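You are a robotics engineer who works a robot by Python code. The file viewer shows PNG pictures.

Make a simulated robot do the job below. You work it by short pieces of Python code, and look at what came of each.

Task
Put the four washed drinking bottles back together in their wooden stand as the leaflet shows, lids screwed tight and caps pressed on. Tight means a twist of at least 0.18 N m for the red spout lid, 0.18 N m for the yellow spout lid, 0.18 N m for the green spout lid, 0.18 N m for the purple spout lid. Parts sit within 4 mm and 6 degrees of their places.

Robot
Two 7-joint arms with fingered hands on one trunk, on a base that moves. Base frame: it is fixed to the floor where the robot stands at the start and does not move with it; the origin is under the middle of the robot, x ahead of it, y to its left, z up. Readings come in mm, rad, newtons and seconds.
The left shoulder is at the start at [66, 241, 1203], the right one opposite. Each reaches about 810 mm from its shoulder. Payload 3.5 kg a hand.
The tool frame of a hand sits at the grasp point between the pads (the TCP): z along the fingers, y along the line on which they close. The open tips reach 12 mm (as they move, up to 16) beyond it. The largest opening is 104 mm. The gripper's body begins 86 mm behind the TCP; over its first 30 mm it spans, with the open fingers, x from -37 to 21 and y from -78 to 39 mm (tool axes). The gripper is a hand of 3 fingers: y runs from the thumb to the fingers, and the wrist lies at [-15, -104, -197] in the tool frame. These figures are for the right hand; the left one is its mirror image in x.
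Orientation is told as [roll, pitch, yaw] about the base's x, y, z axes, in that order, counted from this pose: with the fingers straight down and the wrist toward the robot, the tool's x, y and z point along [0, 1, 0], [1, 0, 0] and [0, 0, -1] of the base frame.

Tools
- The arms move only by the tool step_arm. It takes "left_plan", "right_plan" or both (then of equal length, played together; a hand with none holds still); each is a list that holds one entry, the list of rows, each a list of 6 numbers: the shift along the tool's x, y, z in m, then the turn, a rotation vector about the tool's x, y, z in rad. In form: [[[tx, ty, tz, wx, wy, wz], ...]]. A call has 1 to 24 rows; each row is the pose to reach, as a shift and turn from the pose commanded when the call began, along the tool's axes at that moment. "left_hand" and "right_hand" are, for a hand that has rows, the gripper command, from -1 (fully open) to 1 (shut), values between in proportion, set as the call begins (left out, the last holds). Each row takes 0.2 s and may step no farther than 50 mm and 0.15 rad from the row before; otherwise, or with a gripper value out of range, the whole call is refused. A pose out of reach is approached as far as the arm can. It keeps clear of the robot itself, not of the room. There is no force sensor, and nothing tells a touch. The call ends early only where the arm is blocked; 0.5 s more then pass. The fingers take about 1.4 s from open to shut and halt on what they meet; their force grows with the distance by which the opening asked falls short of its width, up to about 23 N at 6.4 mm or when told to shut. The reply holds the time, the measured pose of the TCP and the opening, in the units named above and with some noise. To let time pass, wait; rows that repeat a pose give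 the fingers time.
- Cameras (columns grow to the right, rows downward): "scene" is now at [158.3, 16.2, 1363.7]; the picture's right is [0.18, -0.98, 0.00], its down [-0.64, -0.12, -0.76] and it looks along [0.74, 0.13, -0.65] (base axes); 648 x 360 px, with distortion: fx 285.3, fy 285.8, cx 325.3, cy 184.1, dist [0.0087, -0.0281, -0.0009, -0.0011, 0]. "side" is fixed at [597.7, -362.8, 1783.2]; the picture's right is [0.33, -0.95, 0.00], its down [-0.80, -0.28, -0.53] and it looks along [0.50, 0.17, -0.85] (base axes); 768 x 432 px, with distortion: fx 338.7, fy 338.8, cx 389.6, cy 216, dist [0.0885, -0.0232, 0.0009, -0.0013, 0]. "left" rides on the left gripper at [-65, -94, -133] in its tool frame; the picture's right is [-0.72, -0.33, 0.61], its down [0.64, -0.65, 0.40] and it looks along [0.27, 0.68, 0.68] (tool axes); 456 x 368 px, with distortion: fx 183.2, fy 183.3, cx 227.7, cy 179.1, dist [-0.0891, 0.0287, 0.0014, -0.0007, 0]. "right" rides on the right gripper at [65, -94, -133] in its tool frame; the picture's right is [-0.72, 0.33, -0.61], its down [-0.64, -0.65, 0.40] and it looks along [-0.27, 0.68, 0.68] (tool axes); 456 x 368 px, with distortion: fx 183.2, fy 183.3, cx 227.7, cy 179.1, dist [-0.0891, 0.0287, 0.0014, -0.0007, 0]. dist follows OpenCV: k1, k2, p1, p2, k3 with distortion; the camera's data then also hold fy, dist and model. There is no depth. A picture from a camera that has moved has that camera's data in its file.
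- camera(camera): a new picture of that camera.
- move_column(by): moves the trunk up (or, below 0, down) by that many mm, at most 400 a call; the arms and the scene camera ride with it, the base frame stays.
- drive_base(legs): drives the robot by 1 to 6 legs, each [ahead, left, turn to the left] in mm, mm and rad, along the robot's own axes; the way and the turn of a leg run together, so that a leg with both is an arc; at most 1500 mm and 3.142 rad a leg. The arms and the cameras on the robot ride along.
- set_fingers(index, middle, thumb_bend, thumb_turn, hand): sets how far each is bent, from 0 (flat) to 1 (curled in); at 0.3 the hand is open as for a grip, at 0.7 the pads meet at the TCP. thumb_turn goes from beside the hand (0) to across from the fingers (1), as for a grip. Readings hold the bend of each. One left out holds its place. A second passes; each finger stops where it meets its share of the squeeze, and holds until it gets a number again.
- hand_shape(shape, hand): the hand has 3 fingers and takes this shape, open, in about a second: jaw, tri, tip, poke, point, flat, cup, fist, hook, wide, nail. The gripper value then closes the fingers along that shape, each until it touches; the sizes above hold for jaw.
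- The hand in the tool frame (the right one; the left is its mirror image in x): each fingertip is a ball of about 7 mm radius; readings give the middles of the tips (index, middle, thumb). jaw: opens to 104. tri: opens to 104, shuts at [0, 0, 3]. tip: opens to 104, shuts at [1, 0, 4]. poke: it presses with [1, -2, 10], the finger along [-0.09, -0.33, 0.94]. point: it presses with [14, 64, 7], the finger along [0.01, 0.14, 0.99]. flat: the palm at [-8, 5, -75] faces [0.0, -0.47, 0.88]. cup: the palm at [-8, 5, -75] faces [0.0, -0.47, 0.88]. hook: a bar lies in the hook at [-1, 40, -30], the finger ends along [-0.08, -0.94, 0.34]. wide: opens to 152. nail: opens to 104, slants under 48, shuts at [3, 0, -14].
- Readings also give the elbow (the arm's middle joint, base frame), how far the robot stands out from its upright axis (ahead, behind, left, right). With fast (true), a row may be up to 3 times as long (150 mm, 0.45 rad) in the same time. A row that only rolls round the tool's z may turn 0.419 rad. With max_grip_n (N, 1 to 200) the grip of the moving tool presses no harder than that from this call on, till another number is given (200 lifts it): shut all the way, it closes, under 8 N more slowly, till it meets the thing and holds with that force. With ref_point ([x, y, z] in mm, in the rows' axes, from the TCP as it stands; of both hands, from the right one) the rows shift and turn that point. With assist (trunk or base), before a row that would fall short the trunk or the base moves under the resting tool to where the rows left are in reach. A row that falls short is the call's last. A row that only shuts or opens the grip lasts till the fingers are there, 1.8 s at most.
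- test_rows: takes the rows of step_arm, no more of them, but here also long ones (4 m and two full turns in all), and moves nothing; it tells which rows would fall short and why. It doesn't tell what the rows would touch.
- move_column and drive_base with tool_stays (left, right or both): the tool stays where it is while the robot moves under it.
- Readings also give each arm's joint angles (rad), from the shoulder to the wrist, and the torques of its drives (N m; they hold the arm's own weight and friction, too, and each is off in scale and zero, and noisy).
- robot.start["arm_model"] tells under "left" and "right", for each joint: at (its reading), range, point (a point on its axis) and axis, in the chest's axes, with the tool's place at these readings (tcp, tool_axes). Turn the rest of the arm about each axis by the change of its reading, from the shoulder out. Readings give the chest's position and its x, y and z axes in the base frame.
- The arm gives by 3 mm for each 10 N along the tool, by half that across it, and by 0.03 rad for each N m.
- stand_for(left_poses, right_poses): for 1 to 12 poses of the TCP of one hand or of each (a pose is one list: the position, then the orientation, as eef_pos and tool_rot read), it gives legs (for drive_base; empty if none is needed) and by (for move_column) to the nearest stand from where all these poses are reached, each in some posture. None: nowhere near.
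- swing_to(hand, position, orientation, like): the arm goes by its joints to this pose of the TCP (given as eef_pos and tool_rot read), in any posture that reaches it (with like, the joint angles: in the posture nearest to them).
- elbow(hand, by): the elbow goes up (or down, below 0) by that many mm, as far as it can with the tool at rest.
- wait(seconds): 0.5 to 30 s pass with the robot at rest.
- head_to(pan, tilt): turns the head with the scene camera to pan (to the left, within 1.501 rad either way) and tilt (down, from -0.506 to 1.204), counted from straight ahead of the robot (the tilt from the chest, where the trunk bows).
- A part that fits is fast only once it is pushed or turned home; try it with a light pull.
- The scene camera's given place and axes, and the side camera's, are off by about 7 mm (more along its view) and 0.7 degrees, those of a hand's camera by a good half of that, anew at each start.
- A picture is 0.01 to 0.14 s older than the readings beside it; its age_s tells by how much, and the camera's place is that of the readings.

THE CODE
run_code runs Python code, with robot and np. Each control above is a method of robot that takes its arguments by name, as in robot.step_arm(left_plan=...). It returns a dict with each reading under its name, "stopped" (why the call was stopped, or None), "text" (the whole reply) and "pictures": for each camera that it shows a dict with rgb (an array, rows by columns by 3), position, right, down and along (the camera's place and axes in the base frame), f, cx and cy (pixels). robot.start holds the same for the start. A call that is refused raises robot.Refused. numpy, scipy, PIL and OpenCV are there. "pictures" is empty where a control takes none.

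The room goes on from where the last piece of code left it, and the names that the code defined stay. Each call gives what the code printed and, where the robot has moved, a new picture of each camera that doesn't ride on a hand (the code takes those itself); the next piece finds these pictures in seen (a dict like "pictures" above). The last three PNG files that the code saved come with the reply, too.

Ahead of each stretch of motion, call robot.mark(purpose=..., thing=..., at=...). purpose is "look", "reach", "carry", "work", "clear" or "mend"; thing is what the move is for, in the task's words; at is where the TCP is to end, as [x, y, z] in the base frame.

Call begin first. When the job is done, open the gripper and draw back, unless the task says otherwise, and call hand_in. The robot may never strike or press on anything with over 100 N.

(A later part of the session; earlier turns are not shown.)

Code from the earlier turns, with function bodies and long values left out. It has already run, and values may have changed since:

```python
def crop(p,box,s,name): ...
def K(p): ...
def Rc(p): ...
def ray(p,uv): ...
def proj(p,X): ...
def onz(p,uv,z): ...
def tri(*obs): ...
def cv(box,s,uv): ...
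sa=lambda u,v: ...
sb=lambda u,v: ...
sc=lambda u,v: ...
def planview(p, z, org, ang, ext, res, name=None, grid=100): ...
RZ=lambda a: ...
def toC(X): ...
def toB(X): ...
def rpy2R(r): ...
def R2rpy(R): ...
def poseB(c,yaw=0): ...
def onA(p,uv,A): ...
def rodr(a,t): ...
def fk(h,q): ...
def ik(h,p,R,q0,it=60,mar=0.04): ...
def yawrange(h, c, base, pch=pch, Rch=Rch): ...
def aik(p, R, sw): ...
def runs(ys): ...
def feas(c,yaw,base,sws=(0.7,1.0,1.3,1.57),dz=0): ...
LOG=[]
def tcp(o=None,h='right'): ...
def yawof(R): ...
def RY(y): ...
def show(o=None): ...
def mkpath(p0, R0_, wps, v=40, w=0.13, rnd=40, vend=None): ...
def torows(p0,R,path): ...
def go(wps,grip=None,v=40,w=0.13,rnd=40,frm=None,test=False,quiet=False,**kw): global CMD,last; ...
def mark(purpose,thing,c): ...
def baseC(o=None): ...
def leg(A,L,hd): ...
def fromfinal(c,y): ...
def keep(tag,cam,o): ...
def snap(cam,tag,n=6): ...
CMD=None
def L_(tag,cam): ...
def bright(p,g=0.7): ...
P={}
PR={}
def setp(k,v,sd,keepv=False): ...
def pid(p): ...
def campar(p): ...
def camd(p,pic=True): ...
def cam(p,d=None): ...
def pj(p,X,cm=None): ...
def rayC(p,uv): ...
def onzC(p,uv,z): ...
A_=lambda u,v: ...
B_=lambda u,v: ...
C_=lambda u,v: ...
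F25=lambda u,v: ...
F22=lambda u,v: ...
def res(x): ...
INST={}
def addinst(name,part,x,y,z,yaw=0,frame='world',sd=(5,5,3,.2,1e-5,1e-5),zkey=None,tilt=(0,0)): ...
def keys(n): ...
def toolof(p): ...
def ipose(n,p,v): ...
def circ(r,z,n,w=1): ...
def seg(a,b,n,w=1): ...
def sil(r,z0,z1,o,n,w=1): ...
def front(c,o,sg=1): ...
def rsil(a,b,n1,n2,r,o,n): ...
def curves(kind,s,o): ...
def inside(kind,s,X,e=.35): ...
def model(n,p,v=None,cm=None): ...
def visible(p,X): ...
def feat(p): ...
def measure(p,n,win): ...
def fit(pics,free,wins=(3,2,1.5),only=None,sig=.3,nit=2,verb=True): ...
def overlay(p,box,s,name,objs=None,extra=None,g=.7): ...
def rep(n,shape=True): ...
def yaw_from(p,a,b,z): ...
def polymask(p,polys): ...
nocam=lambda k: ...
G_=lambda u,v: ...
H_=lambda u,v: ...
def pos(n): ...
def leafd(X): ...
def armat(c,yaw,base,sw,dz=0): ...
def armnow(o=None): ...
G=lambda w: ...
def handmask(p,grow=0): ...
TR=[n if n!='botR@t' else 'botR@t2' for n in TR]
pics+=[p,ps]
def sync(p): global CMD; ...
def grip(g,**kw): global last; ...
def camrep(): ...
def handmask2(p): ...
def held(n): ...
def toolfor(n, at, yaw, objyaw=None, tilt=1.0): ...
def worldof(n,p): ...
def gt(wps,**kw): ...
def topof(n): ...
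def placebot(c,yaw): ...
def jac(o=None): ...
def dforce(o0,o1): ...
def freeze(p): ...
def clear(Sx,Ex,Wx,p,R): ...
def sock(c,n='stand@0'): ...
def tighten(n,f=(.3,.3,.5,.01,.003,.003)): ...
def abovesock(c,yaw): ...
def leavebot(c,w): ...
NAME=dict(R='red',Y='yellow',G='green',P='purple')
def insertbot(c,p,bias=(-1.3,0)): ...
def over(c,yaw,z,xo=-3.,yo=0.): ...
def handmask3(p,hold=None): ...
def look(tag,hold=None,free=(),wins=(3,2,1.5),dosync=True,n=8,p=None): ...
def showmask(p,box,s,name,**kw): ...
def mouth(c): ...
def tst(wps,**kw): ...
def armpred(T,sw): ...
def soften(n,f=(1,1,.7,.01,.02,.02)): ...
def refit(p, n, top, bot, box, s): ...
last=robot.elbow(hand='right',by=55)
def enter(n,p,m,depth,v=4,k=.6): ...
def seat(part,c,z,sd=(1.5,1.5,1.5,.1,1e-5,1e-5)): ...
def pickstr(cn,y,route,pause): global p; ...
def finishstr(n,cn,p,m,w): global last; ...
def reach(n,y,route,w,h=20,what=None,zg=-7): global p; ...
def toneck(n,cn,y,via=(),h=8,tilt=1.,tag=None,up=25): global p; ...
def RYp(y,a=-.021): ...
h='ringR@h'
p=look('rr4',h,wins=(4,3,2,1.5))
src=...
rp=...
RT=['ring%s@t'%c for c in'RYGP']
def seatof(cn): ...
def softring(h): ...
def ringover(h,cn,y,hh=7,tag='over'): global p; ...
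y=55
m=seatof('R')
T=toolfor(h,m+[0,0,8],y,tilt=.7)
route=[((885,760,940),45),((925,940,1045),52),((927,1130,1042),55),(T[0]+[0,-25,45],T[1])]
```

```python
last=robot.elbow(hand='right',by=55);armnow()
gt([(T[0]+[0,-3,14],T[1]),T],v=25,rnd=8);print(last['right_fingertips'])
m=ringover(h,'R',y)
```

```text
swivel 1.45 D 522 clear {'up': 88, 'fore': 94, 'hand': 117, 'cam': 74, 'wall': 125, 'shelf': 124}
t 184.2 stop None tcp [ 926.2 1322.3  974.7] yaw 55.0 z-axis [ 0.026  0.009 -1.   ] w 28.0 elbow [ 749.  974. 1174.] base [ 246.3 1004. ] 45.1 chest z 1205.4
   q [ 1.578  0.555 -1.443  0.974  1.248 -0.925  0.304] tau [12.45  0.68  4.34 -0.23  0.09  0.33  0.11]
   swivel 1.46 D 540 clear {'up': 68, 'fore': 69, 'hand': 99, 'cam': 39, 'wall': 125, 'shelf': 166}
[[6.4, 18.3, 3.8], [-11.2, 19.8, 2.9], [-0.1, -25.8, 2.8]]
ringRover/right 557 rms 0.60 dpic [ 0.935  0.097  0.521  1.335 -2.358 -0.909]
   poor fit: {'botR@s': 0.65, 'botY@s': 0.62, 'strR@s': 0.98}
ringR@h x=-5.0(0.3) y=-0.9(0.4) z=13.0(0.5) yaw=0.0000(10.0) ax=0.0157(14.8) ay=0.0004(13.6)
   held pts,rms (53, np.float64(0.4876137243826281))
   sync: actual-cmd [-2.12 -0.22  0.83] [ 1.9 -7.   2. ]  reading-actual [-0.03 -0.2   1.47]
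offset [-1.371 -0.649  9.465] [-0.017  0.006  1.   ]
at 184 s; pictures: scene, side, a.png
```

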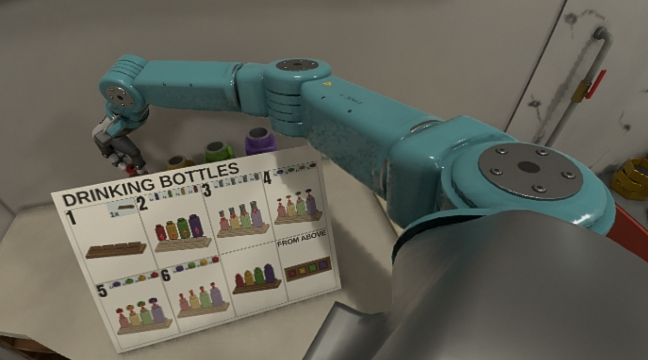

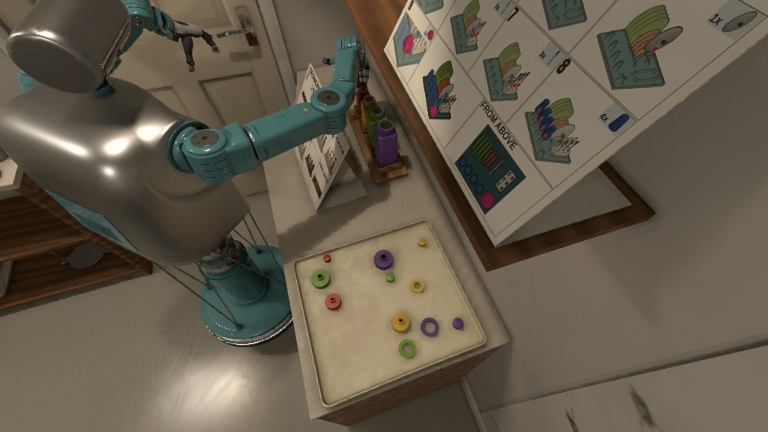

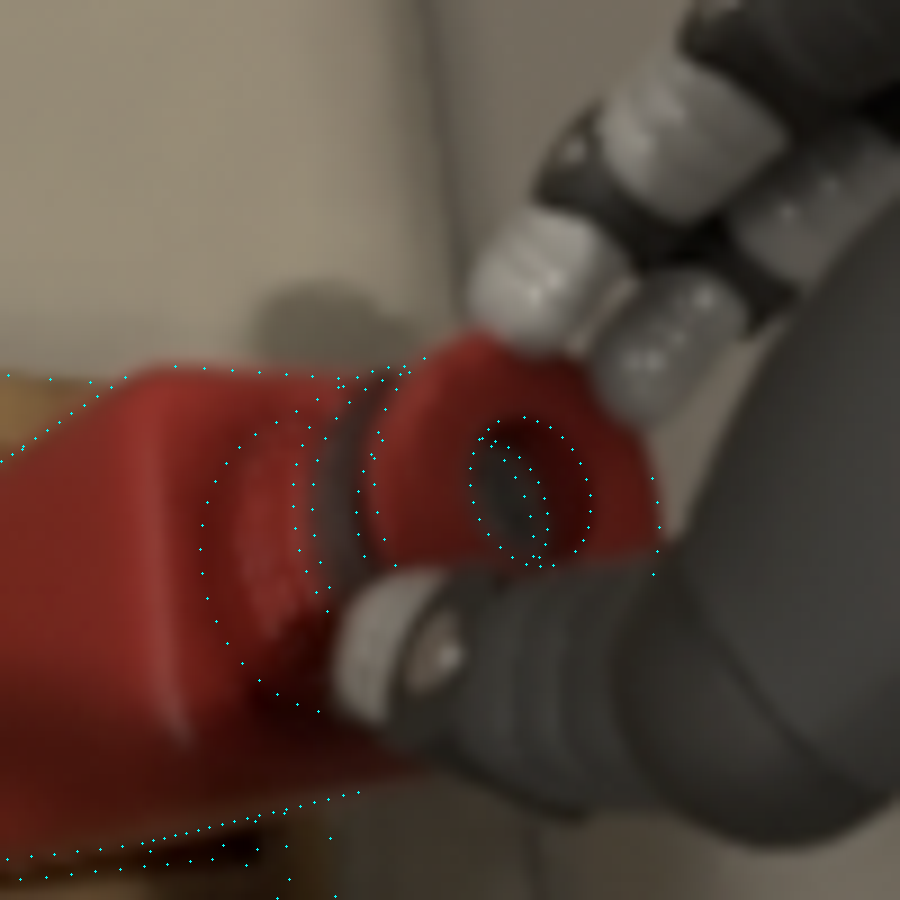

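```python
enter(h,p,m,3,v=3.5,k=.4)
p=look('ringRin',h,dosync=False);t,R=worldof(h,p);print('offset',t-m,R[:,2],toolof(p)[0]-CMD[0])
overlay(p,(165,165,265,265),9,'a.png',g=.6);
```

```text
t 185.6 stop None tcp [ 927.3 1323.5  962.3] yaw 55.0 z-axis [ 0.026  0.009 -1.   ] w 26.7 elbow [ 743.  980. 1167.] base [ 246.3 1004. ] 45.1 chest z 1205.4
   q [ 1.559  0.545 -1.442  0.949  1.244 -0.904  0.291] tau [12.31  0.8   4.04 -0.01  0.01  0.27  0.16]
lag [-0.337  0.349  1.54 ] force [-0.126  0.033  0.368] [[5.2, 19.0, 4.5], [-11.8, 20.1, 3.8], [0.1, -24.0, 3.3]]
ringRin/right 515 rms 0.56 dpic [ 0.574 -0.392  1.106  2.404 -1.933 -0.164]
   poor fit: {'botR@s': 0.62, 'botY@s': 0.6}
ringR@h x=-5.1(0.3) y=-0.7(0.4) z=13.2(0.5) yaw=0.0000(10.0) ax=0.0171(16.5) ay=-0.0059(14.3)
   held pts,rms (37, np.float64(0.3209073403153272))
offset [ 0.511  0.37  -1.59 ] [-0.01   0.003  1.   ] [0.336 0.219 1.517]
at 186 s; pictures: scene, side, a.png
```

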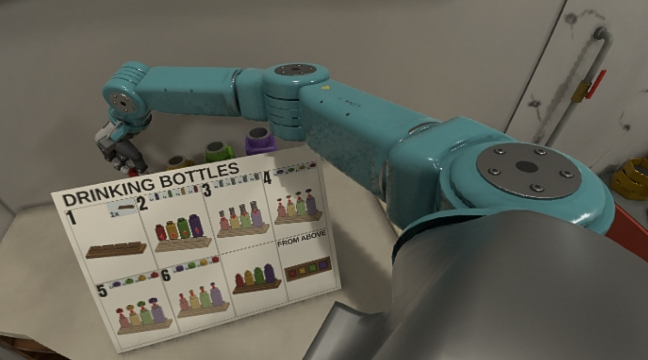

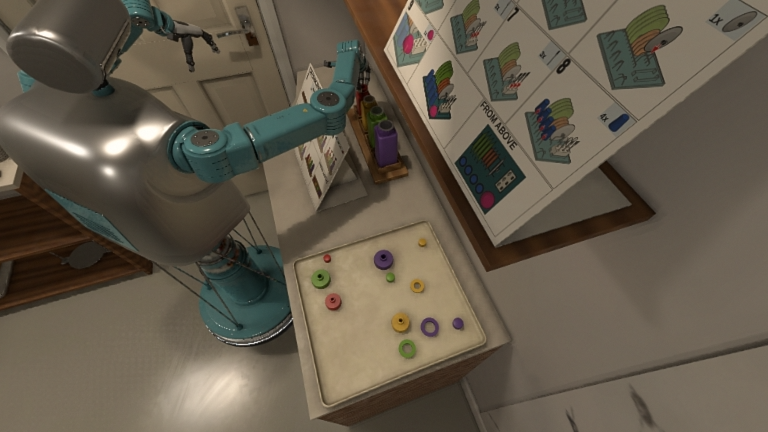

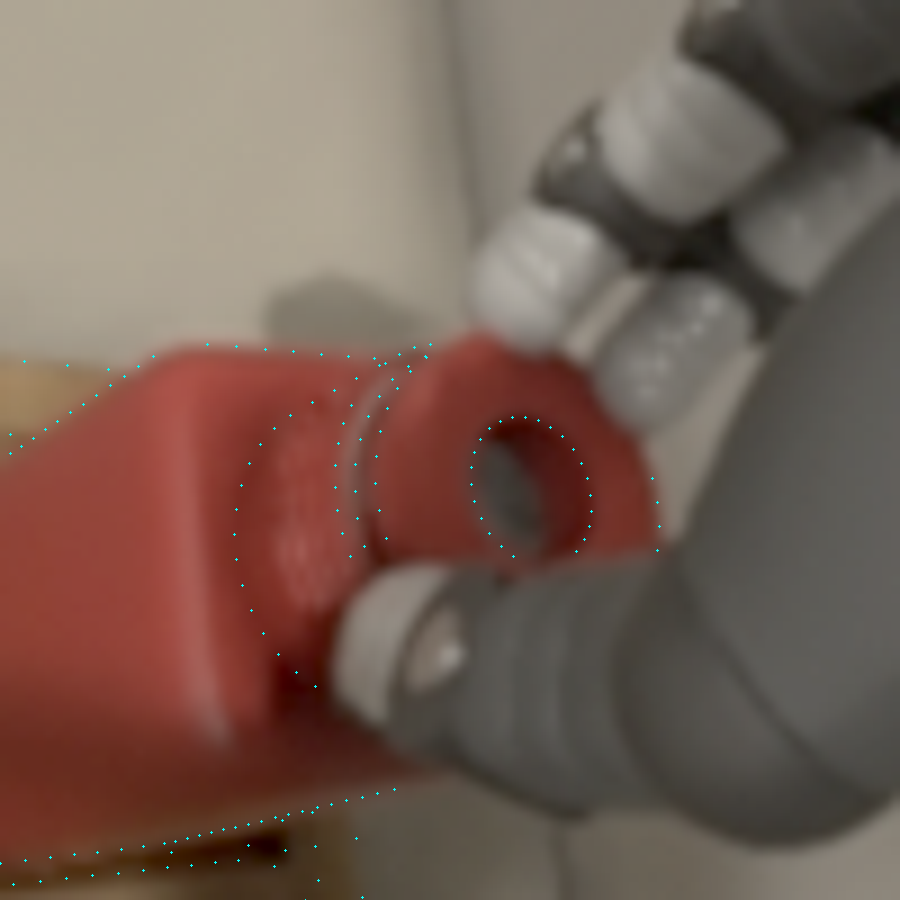

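```python
o0=last;go([(CMD[0]+[-.3,-.2,-4],CMD[1])],v=3);print('lag',tcp()[0]-CMD[0],'force',dforce(o0,last),last['right_fingertips'])
p=look('ringRin2',h,dosync=False);t,R=worldof(h,p);print('offset',t-m,R[:,2],toolof(p)[0]-CMD[0])
overlay(p,(165,165,265,265),9,'a.png',g=.6);
```

```text
t 186.5 stop None tcp [ 928.  1321.4  959.2] yaw 55.0 z-axis [ 0.028  0.007 -1.   ] w 26.7 elbow [ 743.  981. 1167.] base [ 246.3 1004. ] 45.1 chest z 1205.4
   q [ 1.552  0.545 -1.442  0.948  1.241 -0.897  0.291] tau [11.4   0.48  3.88  0.08  0.12  0.25  0.11]
lag [ 0.636 -1.508  2.44 ] force [ 0.106 -0.577  1.355] [[5.2, 19.0, 4.5], [-11.8, 20.1, 3.8], [0.1, -24.0, 3.3]]
ringRin2/right 495 rms 0.55 dpic [ 0.206 -0.691  1.24   3.127 -0.7   -0.205]
   poor fit: {'botR@s': 0.62, 'botY@s': 0.61}
ringR@h x=-5.1(0.3) y=-0.5(0.4) z=13.3(0.5) yaw=0.0000(10.0) ax=0.0227(16.4) ay=-0.0184(14.2)
   held pts,rms (34, np.float64(0.18927261093655626))
offset [ 0.796  0.269 -5.384] [0.003 0.    1.   ] [0.723 0.218 1.809]
at 186 s; pictures: scene, side, a.png
```

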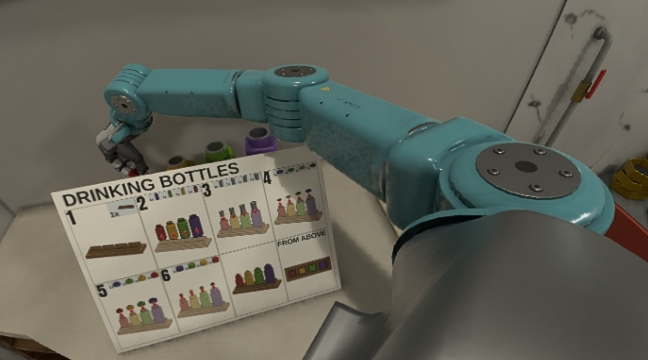

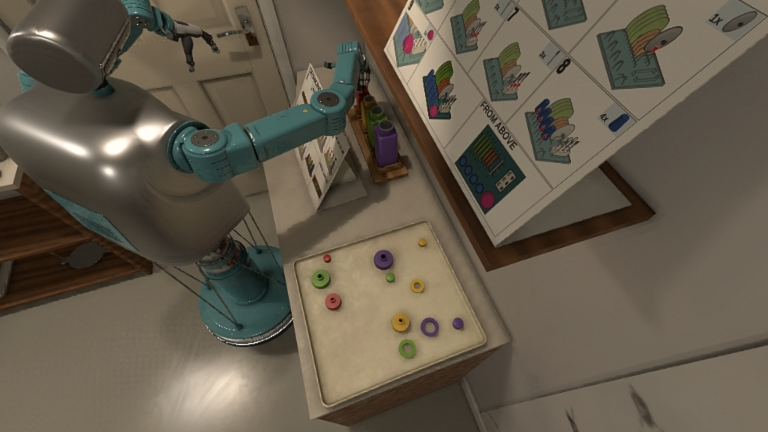

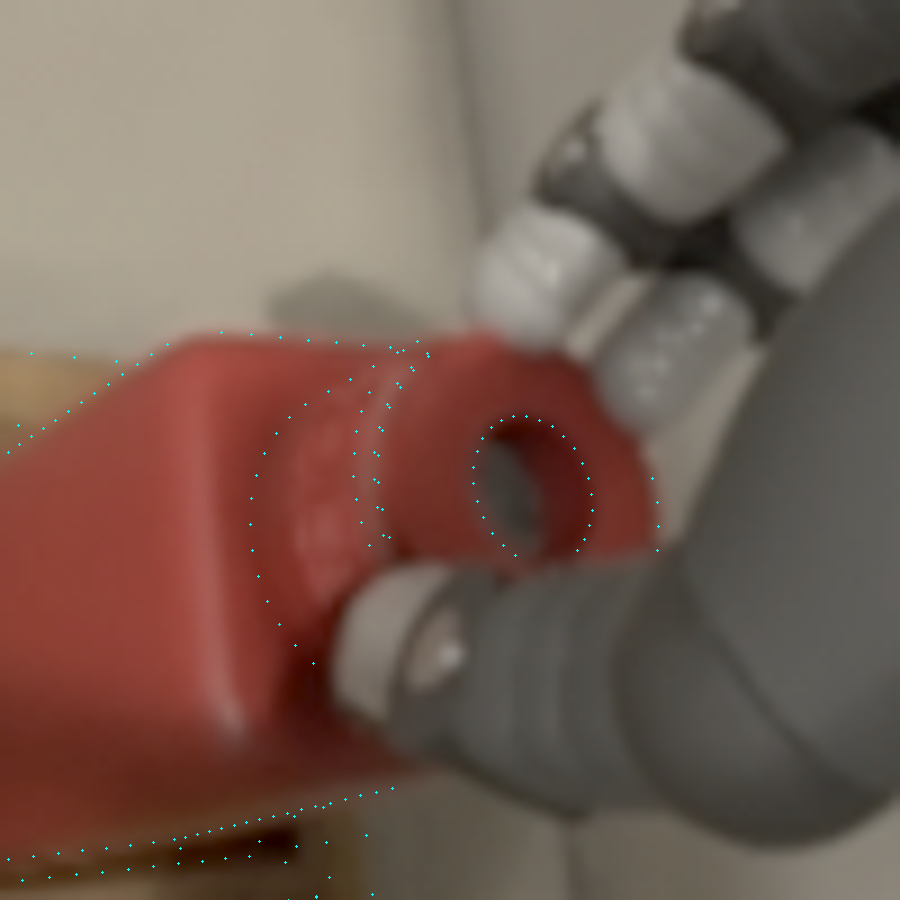

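```python
def leavering(h,cn,p,w):
    t,R=worldof(h,p);d=(mouth(cn)-t)[:2];print('to axis',d)
    if np.linalg.norm(d)>1.1: go([(CMD[0]+np.r_[.85*d,0],CMD[1])],v=3)
    mark('clear',NAME[cn]+' ring',CMD[0]+[0,-50,70]);grip(G(w));p0=CMD[0].copy()
    gt([(p0+[0,0,40],CMD[1]),(p0+[-3,-45,70 if cn!='P' else 55],55)],v=35,rnd=20)
    s=seat('ring',cn,seatof(cn)[2]+3-7.7,sd=(1.5,1.5,1,.1,.02,.02));q=look(h[:-2]+'out',free=[s]);print(pos(s)+[0,0,7.7]-mouth(cn));pics.append(q)
    overlay(q,(130,100,270,280),6,'a.png');overlay(q,(130,100,270,280),6,'b.png',objs=[])
leavering(h,'R',p,50)
```

```text
to axis [-1.817  0.827]
t 187.3 stop None tcp [ 927.  1323.3  959.2] yaw 55.0 z-axis [ 0.03   0.007 -1.   ] w 26.7 elbow [ 743.  981. 1167.] base [ 246.3 1004. ] 45.1 chest z 1205.4
   q [ 1.55   0.545 -1.442  0.955  1.236 -0.897  0.3  ] tau [11.37  0.49  3.98  0.16  0.33  0.2   0.17]
   grip t 188.6 w 48.4 [[6.0, 31.8, 3.8], [-10.9, 32.4, 4.2], [0.1, -32.5, 2.8]] None
t 190.1 stop None tcp [ 922.2 1279.  1028.5] yaw 55.1 z-axis [ 0.001 -0.003 -1.   ] w 48.9 elbow [ 761.  931. 1198.] base [ 246.2 1004. ] 45.1 chest z 1204.5
   q [ 1.677  0.717 -1.44   1.182  1.311 -1.056  0.332] tau [11.93  0.37  5.14 -0.21  0.12  0.29  0.17]
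   swivel 1.44 D 514 clear {'up': 92, 'fore': 98, 'hand': 120, 'cam': 86, 'wall': 122, 'shelf': 111}
ringRout/right 745 rms 0.50 dpic [ 0.269 -0.908  0.627  1.809 -0.972  0.578]
   poor fit: {'botR@s': 0.67, 'strR@s': 0.68, 'strG@s': 0.86}
ringR@s x=931.6(0.5) y=1320.1(0.4) z=945.3(0.8) ax=-0.0241(15.6) ay=0.0249(14.8)
   sync: actual-cmd [-0.34  0.32  0.98] [-1.4 -0.8  0.3]  reading-actual [-0.24  0.05  0.76]
[ 1.044 -0.625  3.936]
at 190 s; pictures: scene, side, a.png, b.png
```

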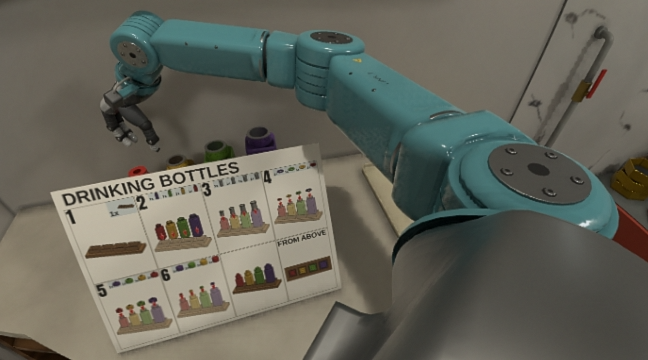

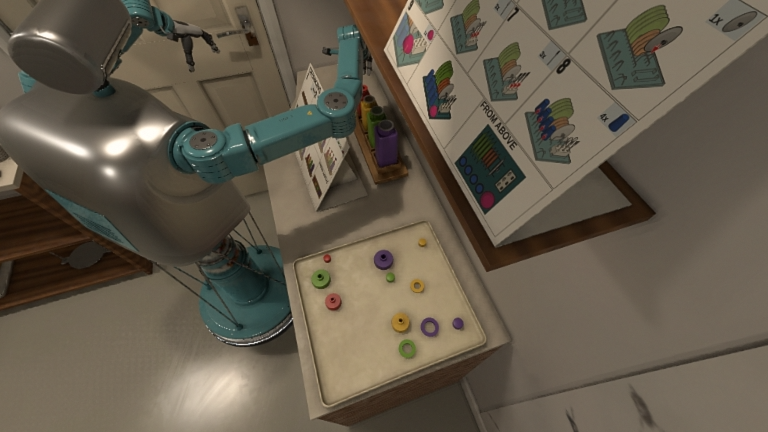

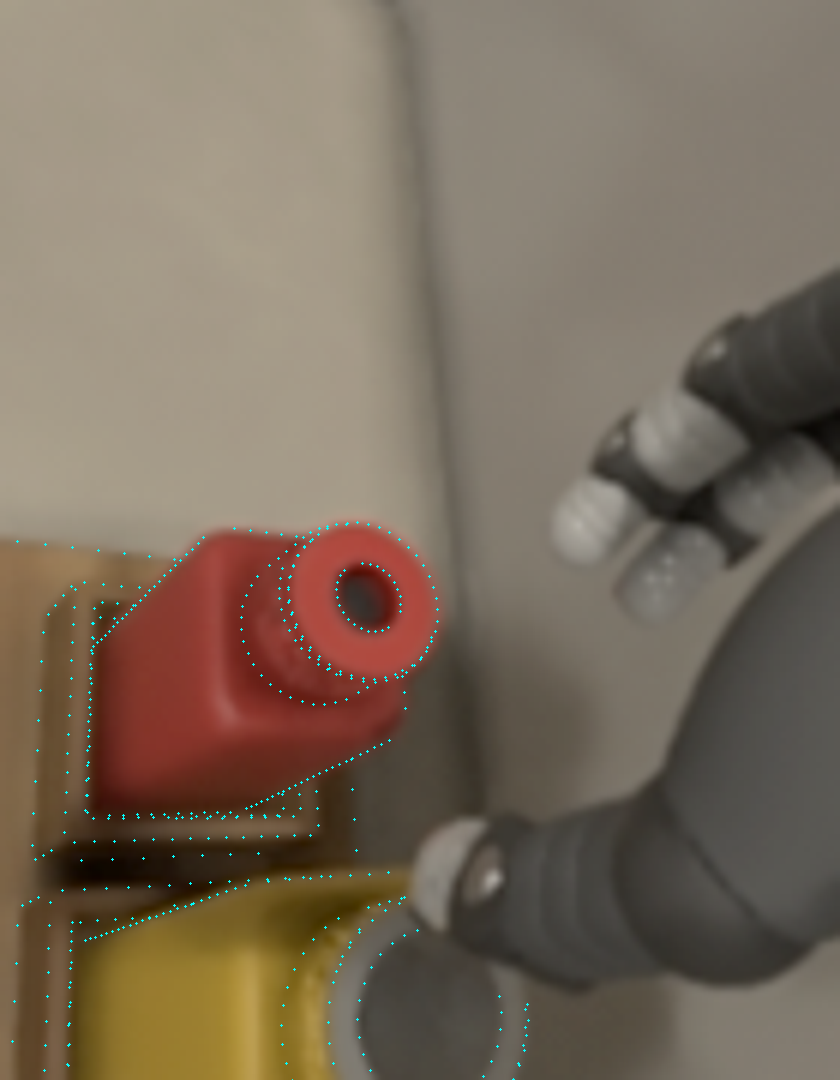

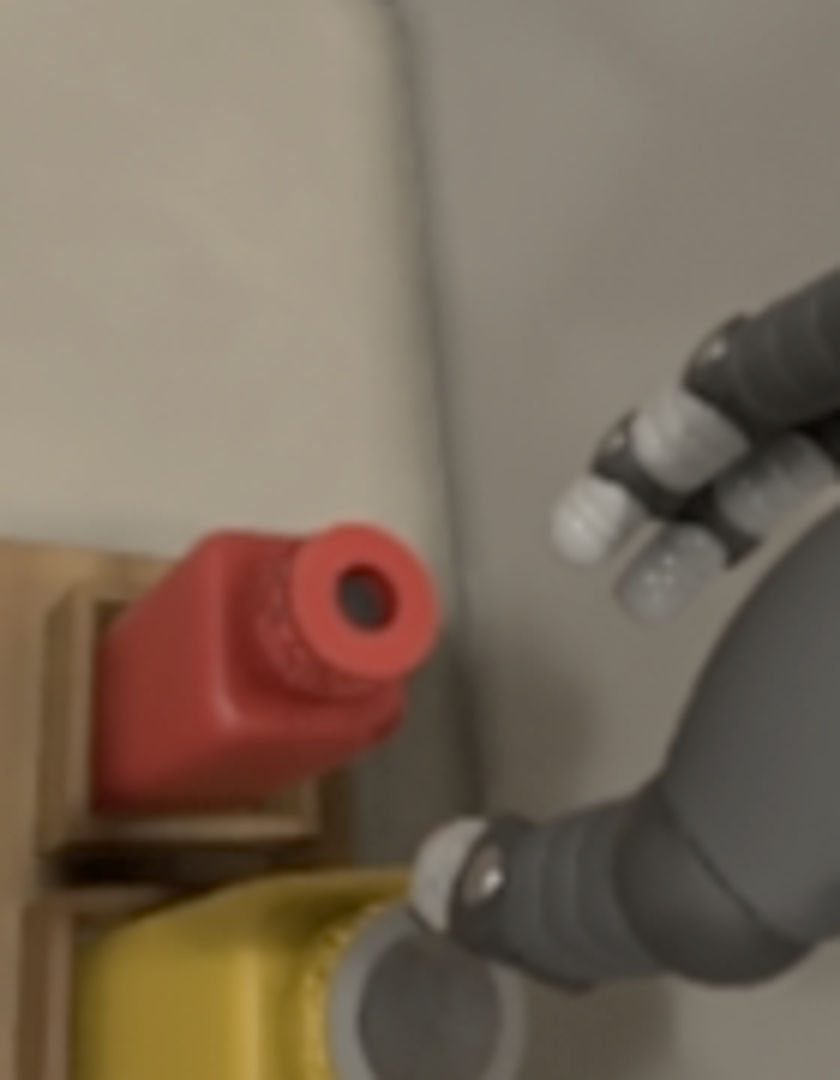

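```python
def pickring(cn,y,route):
    global p
    n='ring%s@t'%cn;w=2*P['ring%s.ro'%cn]+11
    if reach(n,y,route,w,h=20,what=NAME[cn]+' ring',zg=5)>3:return
    c=pos(n);o0=last
    go([(over(c,y,822,-2.5,0),RYp(y)),(over(c,y,815.3,-2.5,0),RYp(y))],v=5,rnd=1);f=dforce(o0,last);print('lag',tcp()[0]-CMD[0],'force',f)
    if f[2]<1.2:
        go([(CMD[0]+[0,0,-1.5],CMD[1])],v=3);f=dforce(o0,last);print('lag',tcp()[0]-CMD[0],'force',f)
    grip(1.0,max_grip_n=5);mark('carry',NAME[cn]+' ring',mouth(cn)+[0,0,11])
    go([(CMD[0]+[0,0,35],CMD[1])],v=10);print(last['right_fingertips'])
    h='ring%s@h'%cn;addinst(h,'ring'+cn,-3.5,-.5,13.3,frame='hand',sd=(2,2,.8,.1,.03,.03),tilt=(0.015,0));TR.remove(n)
    p=look(h[:-2]+'lift',h,wins=(4,3,2,1.5));showmask(p,(170,165,270,265),8,'a.png');return h
y=25
h=pickring('Y',y,[((924,1100,1050),55),((915,900,1045),48)])
```

```text
t 194.4 stop None tcp [857.9 572.4 830.8] yaw 24.9 z-axis [-0.001  0.003 -1.   ] w 51.3 elbow [ 519.  596. 1126.] base [ 246.3 1004. ] 45.1 chest z 1205.6
   q [ 2.065  2.286 -2.136  1.204  1.991 -0.761 -0.949] tau [-2.6  -5.64  4.63  0.15  0.49  0.2   0.15]
   swivel 1.54 D 511 clear {'up': 298, 'fore': 363, 'hand': 363, 'cam': 321, 'wall': 228, 'shelf': 303}
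ringYpre/right 373 rms 0.50 dpic [-0.187  0.311  0.317  0.412 -0.265  1.087]
   poor fit: {'lidY@t': 1.01}
ringY@t x=860.3(0.1) y=569.0(0.1) ringz=803.7(0.1)
   sync: actual-cmd [-1.48  1.35 -1.93] [ 4.3  1.7 -1.7]  reading-actual [ 0.53 -0.39  1.32]
moved [0.207 0.197 0.   ]
t 195.6 stop None tcp [858.9 570.1 818.5] yaw 25.0 z-axis [ 0.016  0.008 -1.   ] w 51.3 elbow [ 520.  599. 1111.] base [ 246.3 1004. ] 45.1 chest z 1205.6
   q [ 2.128  2.29  -2.173  1.157  2.    -0.759 -1.005] tau [-2.28 -6.5   4.44 -0.36  0.59  0.17  0.15]
lag [-0.374 -1.088  3.2  ] force [-0.455 -0.429  0.409]
t 196.1 stop None tcp [859.1 570.2 818.3] yaw 25.0 z-axis [ 0.015  0.007 -1.   ] w 51.5 elbow [ 524.  599. 1111.] base [ 246.3 1004. ] 45.1 chest z 1205.6
   q [ 2.129  2.288 -2.175  1.155  2.    -0.759 -1.005] tau [-2.8  -6.24  4.06 -0.11  0.47 -0.02  0.17]
lag [-0.172 -0.992  4.5  ] force [ 0.447 -0.555  0.839]
   grip t 197.4 w 34.1 [[5.5, 20.4, 4.8], [-10.4, 19.8, 4.6], [-0.2, -29.3, 3.7]] None
t 198.7 stop None tcp [859.5 570.1 849.9] yaw 25.0 z-axis [ 0.024  0.001 -1.   ] w 32.4 elbow [ 513.  591. 1133.] base [ 246.3 1004. ] 45.1 chest z 1205.6
   q [ 2.019  2.3   -2.068  1.246  1.986 -0.773 -0.93 ] tau [-2.4  -4.51  4.99 -0.44  0.67  0.06  0.1 ]
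[[5.8, 21.3, 5.2], [-10.4, 19.8, 4.6], [-0.2, -29.3, 3.7]]
ringYlift/right 370 rms 0.43 dpic [-0.307  0.266  0.308 -0.129 -0.866  1.595]
   poor fit: {'lidY@t': 0.86}
ringY@h x=-2.2(0.3) y=-2.5(0.5) z=13.1(0.6) ax=0.0195(13.0) ay=0.0187(12.7)
   held pts,rms (56, np.float64(0.19470564857942357))
   sync: actual-cmd [ 0.54 -0.58  1.49] [-3.8 -1.   0.2]  reading-actual [-0.34 -0.58 -0.39]
at 199 s; pictures: scene, side, b.png, a.png
```

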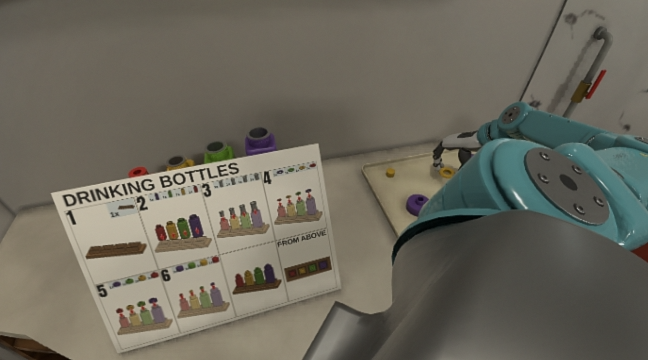

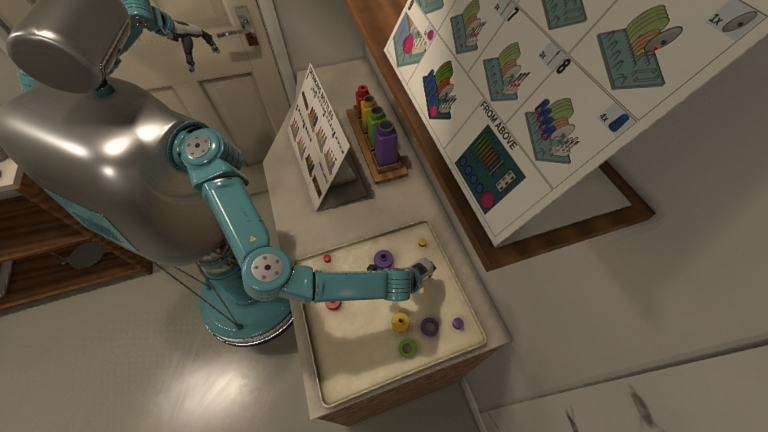

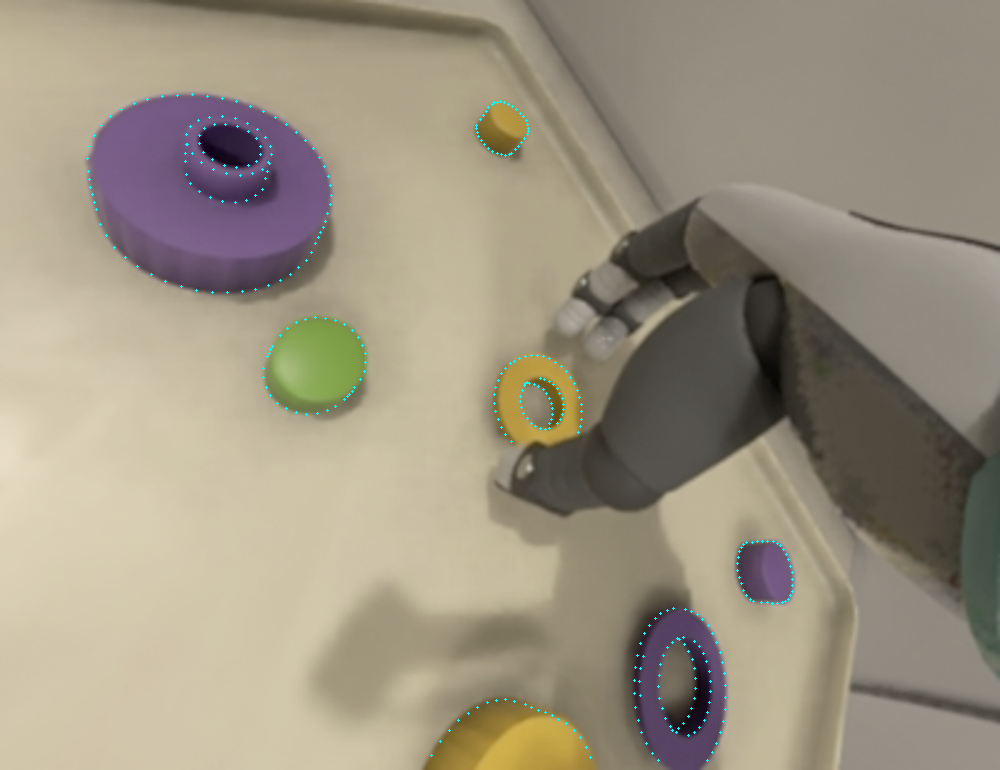

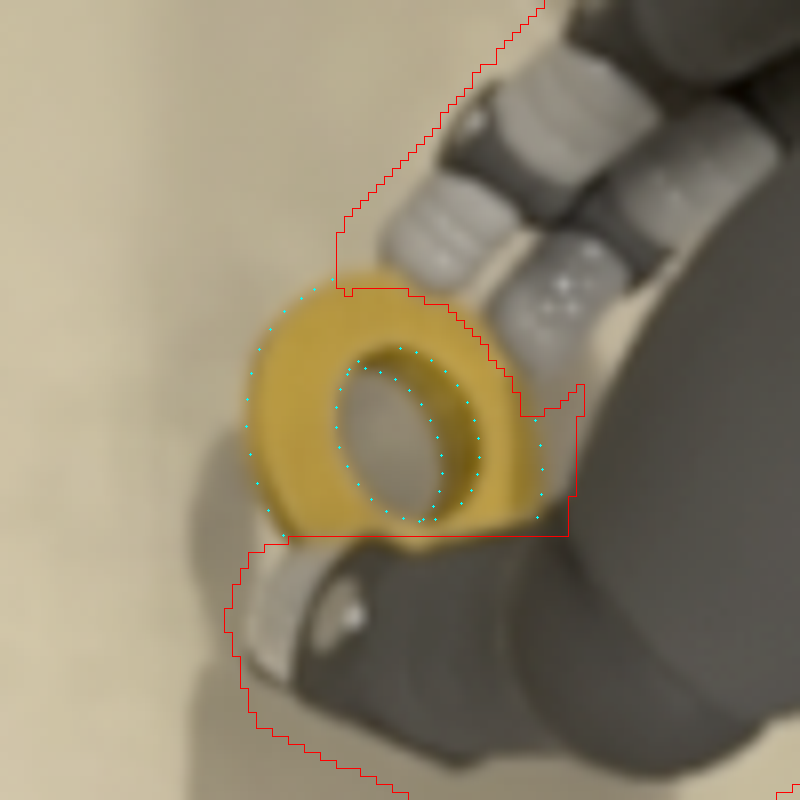

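```python
def swivel(o=None):
    o=o or last;p_,R,Q,A=fk('right',o['right_joint angles']);n=Q[5]-Q[1];n/=np.linalg.norm(n);dn=np.array([0,0,-1.]);dn=dn-n*(dn@n);dn/=np.linalg.norm(dn);e=Q[3]-Q[1]
    return np.arctan2(e@np.cross(dn,n),e@dn),np.hypot(e@np.cross(dn,n),e@dn)
def fixelbow(lo=1.25,to=1.5):
    global last
    s,r=swivel()
    if s<lo: last=robot.elbow(hand='right',by=float(r*(np.cos(s)-np.cos(to))));armnow()
y=55;m=seatof('Y');T=toolfor(h,m+[0,0,8],y,tilt=.7)
route=[((885,740,950),40),((925,940,1050),52),((927,1120,1048),55)]
print(tst(route+[T]))
gt(route,v=44,rnd=35);fixelbow()
gt([(T[0]+[0,-15,35],T[1]),T],v=30,rnd=15);print(last['right_fingertips'])
m=ringover(h,'Y',y)
```

```text
(19, 'every row is in reach')
t 202.4 stop None tcp [ 926.6 1118.4 1049.1] yaw 54.9 z-axis [ 0.001  0.003 -1.   ] w 32.0 elbow [ 747.  780. 1202.] base [ 246.3 1004. ] 45.1 chest z 1207.9
   q [ 1.632  1.215 -1.354  1.606  1.407 -1.094  0.243] tau [ 7.78  0.7   5.42 -0.17  0.02  0.46  0.18]
   swivel 1.39 D 444 clear {'up': 166, 'fore': 129, 'hand': 128, 'cam': 105, 'wall': 119, 'shelf': 92}
t 204.3 stop None tcp [ 926.8 1236.2  994.1] yaw 55.0 z-axis [ 0.001  0.022 -1.   ] w 32.0 elbow [ 763.  884. 1183.] base [ 246.3 1004. ] 45.1 chest z 1205.4
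   q [ 1.593  0.871 -1.443  1.333  1.29  -0.967  0.351] tau [10.1   1.11  5.31 -0.17 -0.06  0.47  0.2 ]
   swivel 1.46 D 492 clear {'up': 87, 'fore': 82, 'hand': 110, 'cam': 56, 'wall': 117, 'shelf': 148}
[[5.8, 21.3, 5.2], [-11.5, 21.4, 4.5], [-1.1, -28.9, 3.2]]
ringYover/right 775 rms 0.56 dpic [ 0.297  0.896  0.411  0.46  -2.679  0.818]
   poor fit: {'strR@s': 1.01, 'strY@s': 0.8}
ringY@h x=-2.8(0.3) y=-2.6(0.4) z=13.0(0.5) yaw=-0.0000(10.0) ax=0.0352(12.8) ay=0.0072(12.3)
   held pts,rms (57, np.float64(0.4432188416166106))
   sync: actual-cmd [-0.64 -0.43  1.43] [-0.2 -1.6 -0.3]  reading-actual [-0.22 -0.22  0.74]
offset [-0.187 -0.796  9.548] [0.016 0.015 1.   ]
at 204 s; pictures: scene, side, a.png
```

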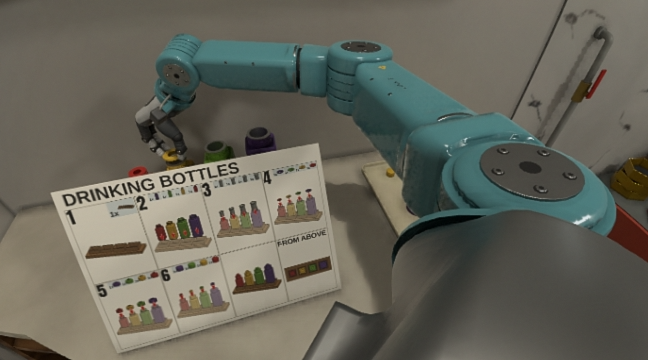

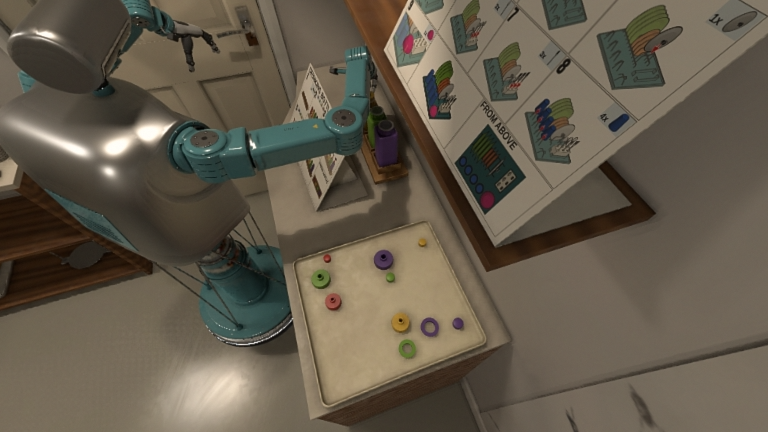

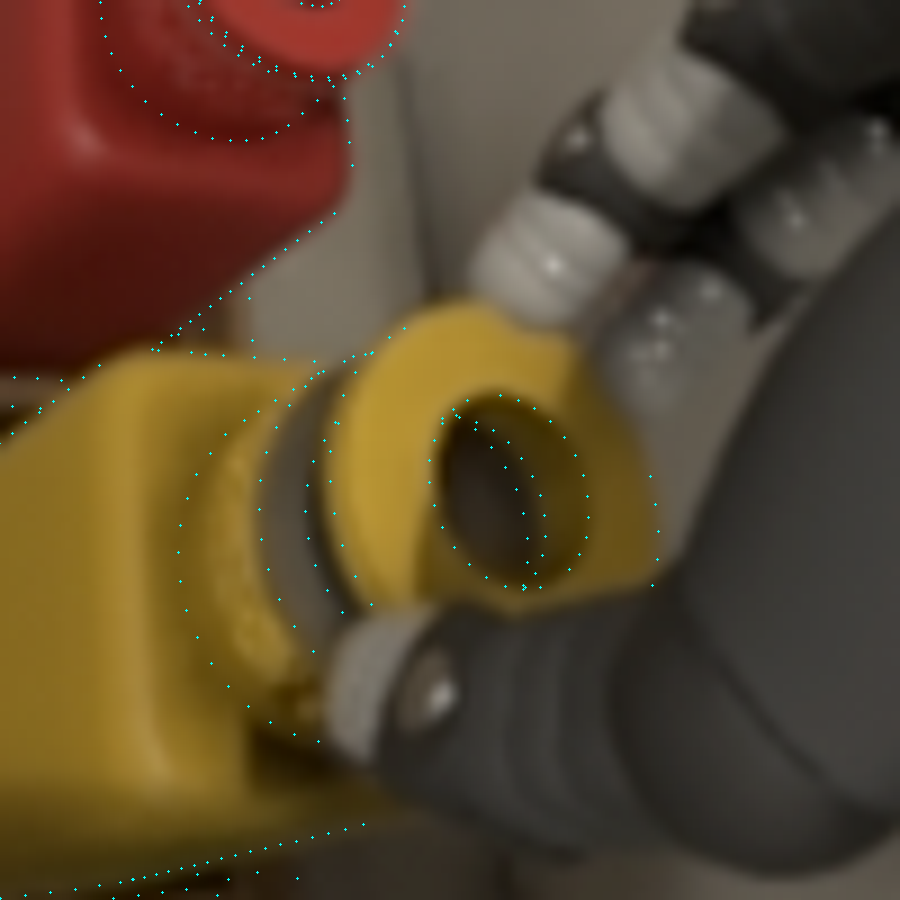

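```python
def finishring(h,cn,p,m,w):
    v0=held(h)[0].copy();o0=last
    enter(h,p,m,3.5,v=3.5,k=.4)
    q=look(h[:-2]+'in',h,dosync=False);t,R=worldof(h,q);e=t-m;print('offset',e,R[:,2],'slip',held(h)[0]-v0);overlay(q,(165,165,265,265),7,'c.png',g=.6)
    if e[2]>-1.3 or R[2,2]<.996 or np.linalg.norm(held(h)[0]-v0)>1.6:return
    d=np.clip((mouth(cn)-t)[:2]*.85,-1.3,1.3)
    go([(CMD[0]+np.r_[d,-5.3-e[2]],CMD[1])],v=3);print('lag',tcp()[0]-CMD[0],'force',dforce(o0,last))
    q=look(h[:-2]+'in2',h,dosync=False);t,R=worldof(h,q);e=t-m;print('offset',e,R[:,2],'slip',held(h)[0]-v0);overlay(q,(165,165,265,265),7,'c.png',g=.6)
    if e[2]>-3.2:return
    leavering(h,cn,q,w)
finishring(h,'Y',p,m,54)
```

```text
t 205.8 stop None tcp [ 928.9 1236.7  979.8] yaw 55.0 z-axis [ 0.001  0.022 -1.   ] w 32.0 elbow [ 762.  886. 1181.] base [ 246.3 1004. ] 45.1 chest z 1206.1
   q [ 1.583  0.864 -1.477  1.316  1.293 -0.923  0.351] tau [10.04  0.27  5.09 -0.67  0.02  0.41  0.13]
lag [ 1.663 -0.487 -0.51 ] force [ 0.09  -0.162  0.625] [[5.8, 21.3, 5.2], [-11.5, 21.4, 4.5], [-1.1, -28.9, 3.2]]
ringYin/right 705 rms 0.57 dpic [-0.156  0.792  0.807  0.708 -1.184  0.626]
   poor fit: {'botY@s': 0.67, 'botG@s': 0.65, 'strR@s': 1.08, 'strY@s': 0.8}
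ringY@h x=-3.3(0.3) y=-2.2(0.4) z=13.0(0.5) yaw=-0.0000(10.0) ax=0.0222(14.6) ay=0.0060(13.2)
   held pts,rms (44, np.float64(0.3166662083057871))
offset [ 2.221  0.049 -4.664] [0.01  0.003 1.   ] slip [-0.486  0.386 -0.054]
t 206.2 stop None tcp [ 926.  1237.5  979.5] yaw 55.0 z-axis [ 0.002  0.02  -1.   ] w 32.0 elbow [ 764.  885. 1182.] base [ 246.3 1004. ] 45.1 chest z 1206.1
   q [ 1.581  0.864 -1.478  1.319  1.29  -0.923  0.356] tau [9.89 0.91 4.52 0.07 0.11 0.28 0.18]
lag [-0.562 -0.009 -0.174] force [0.965 0.482 0.662]
ringYin2/right 706 rms 0.56 dpic [ 1.006 -0.186  0.197  1.358 -1.026  0.877]
   poor fit: {'botY@s': 0.64, 'botG@s': 0.63, 'strR@s': 1.04, 'strY@s': 1.03}
ringY@h x=-3.5(0.3) y=-2.2(0.4) z=12.9(0.5) yaw=0.0000(10.0) ax=0.0174(14.7) ay=0.0056(13.4)
   held pts,rms (45, np.float64(0.3612669525000531))
offset [ 1.457  0.097 -4.939] [ 0.006 -0.001  1.   ] slip [-0.667  0.351 -0.139]
to axis [-0.081  0.317]
   grip t 207.6 w 53.7 [[6.5, 33.5, 3.9], [-11.3, 34.2, 3.6], [0.0, -35.5, 3.4]] None
t 209.0 stop None tcp [ 925.4 1192.  1048.5] yaw 54.8 z-axis [ 0.003  0.002 -1.   ] w 53.8 elbow [ 761.  845. 1203.] base [ 246.3 1004. ] 45.1 chest z 1206.1
   q [ 1.684  0.998 -1.412  1.459  1.353 -1.096  0.321] tau [10.   -0.42  5.38 -0.82  0.19  0.28  0.09]
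   swivel 1.41 D 471 clear {'up': 125, 'fore': 116, 'hand': 128, 'cam': 104, 'wall': 121, 'shelf': 93}
ringYout/right 964 rms 0.50 dpic [ 0.08   0.407  0.768  1.565 -1.091  2.05 ]
   poor fit: {'botY@s': 0.6, 'strR@s': 0.81, 'strY@s': 0.97}
ringY@s x=929.6(0.5) y=1234.4(0.4) z=965.6(0.8) ax=-0.0127(14.6) ay=0.0084(13.8)
   sync: actual-cmd [ 1.46 -0.17 -2.43] [ 2.4  1.1 -2.3]  reading-actual [ 0.42 -0.34  1.26]
[0.227 0.248 4.291]
at 209 s; pictures: scene, side, c.png, a.png, b.png
```

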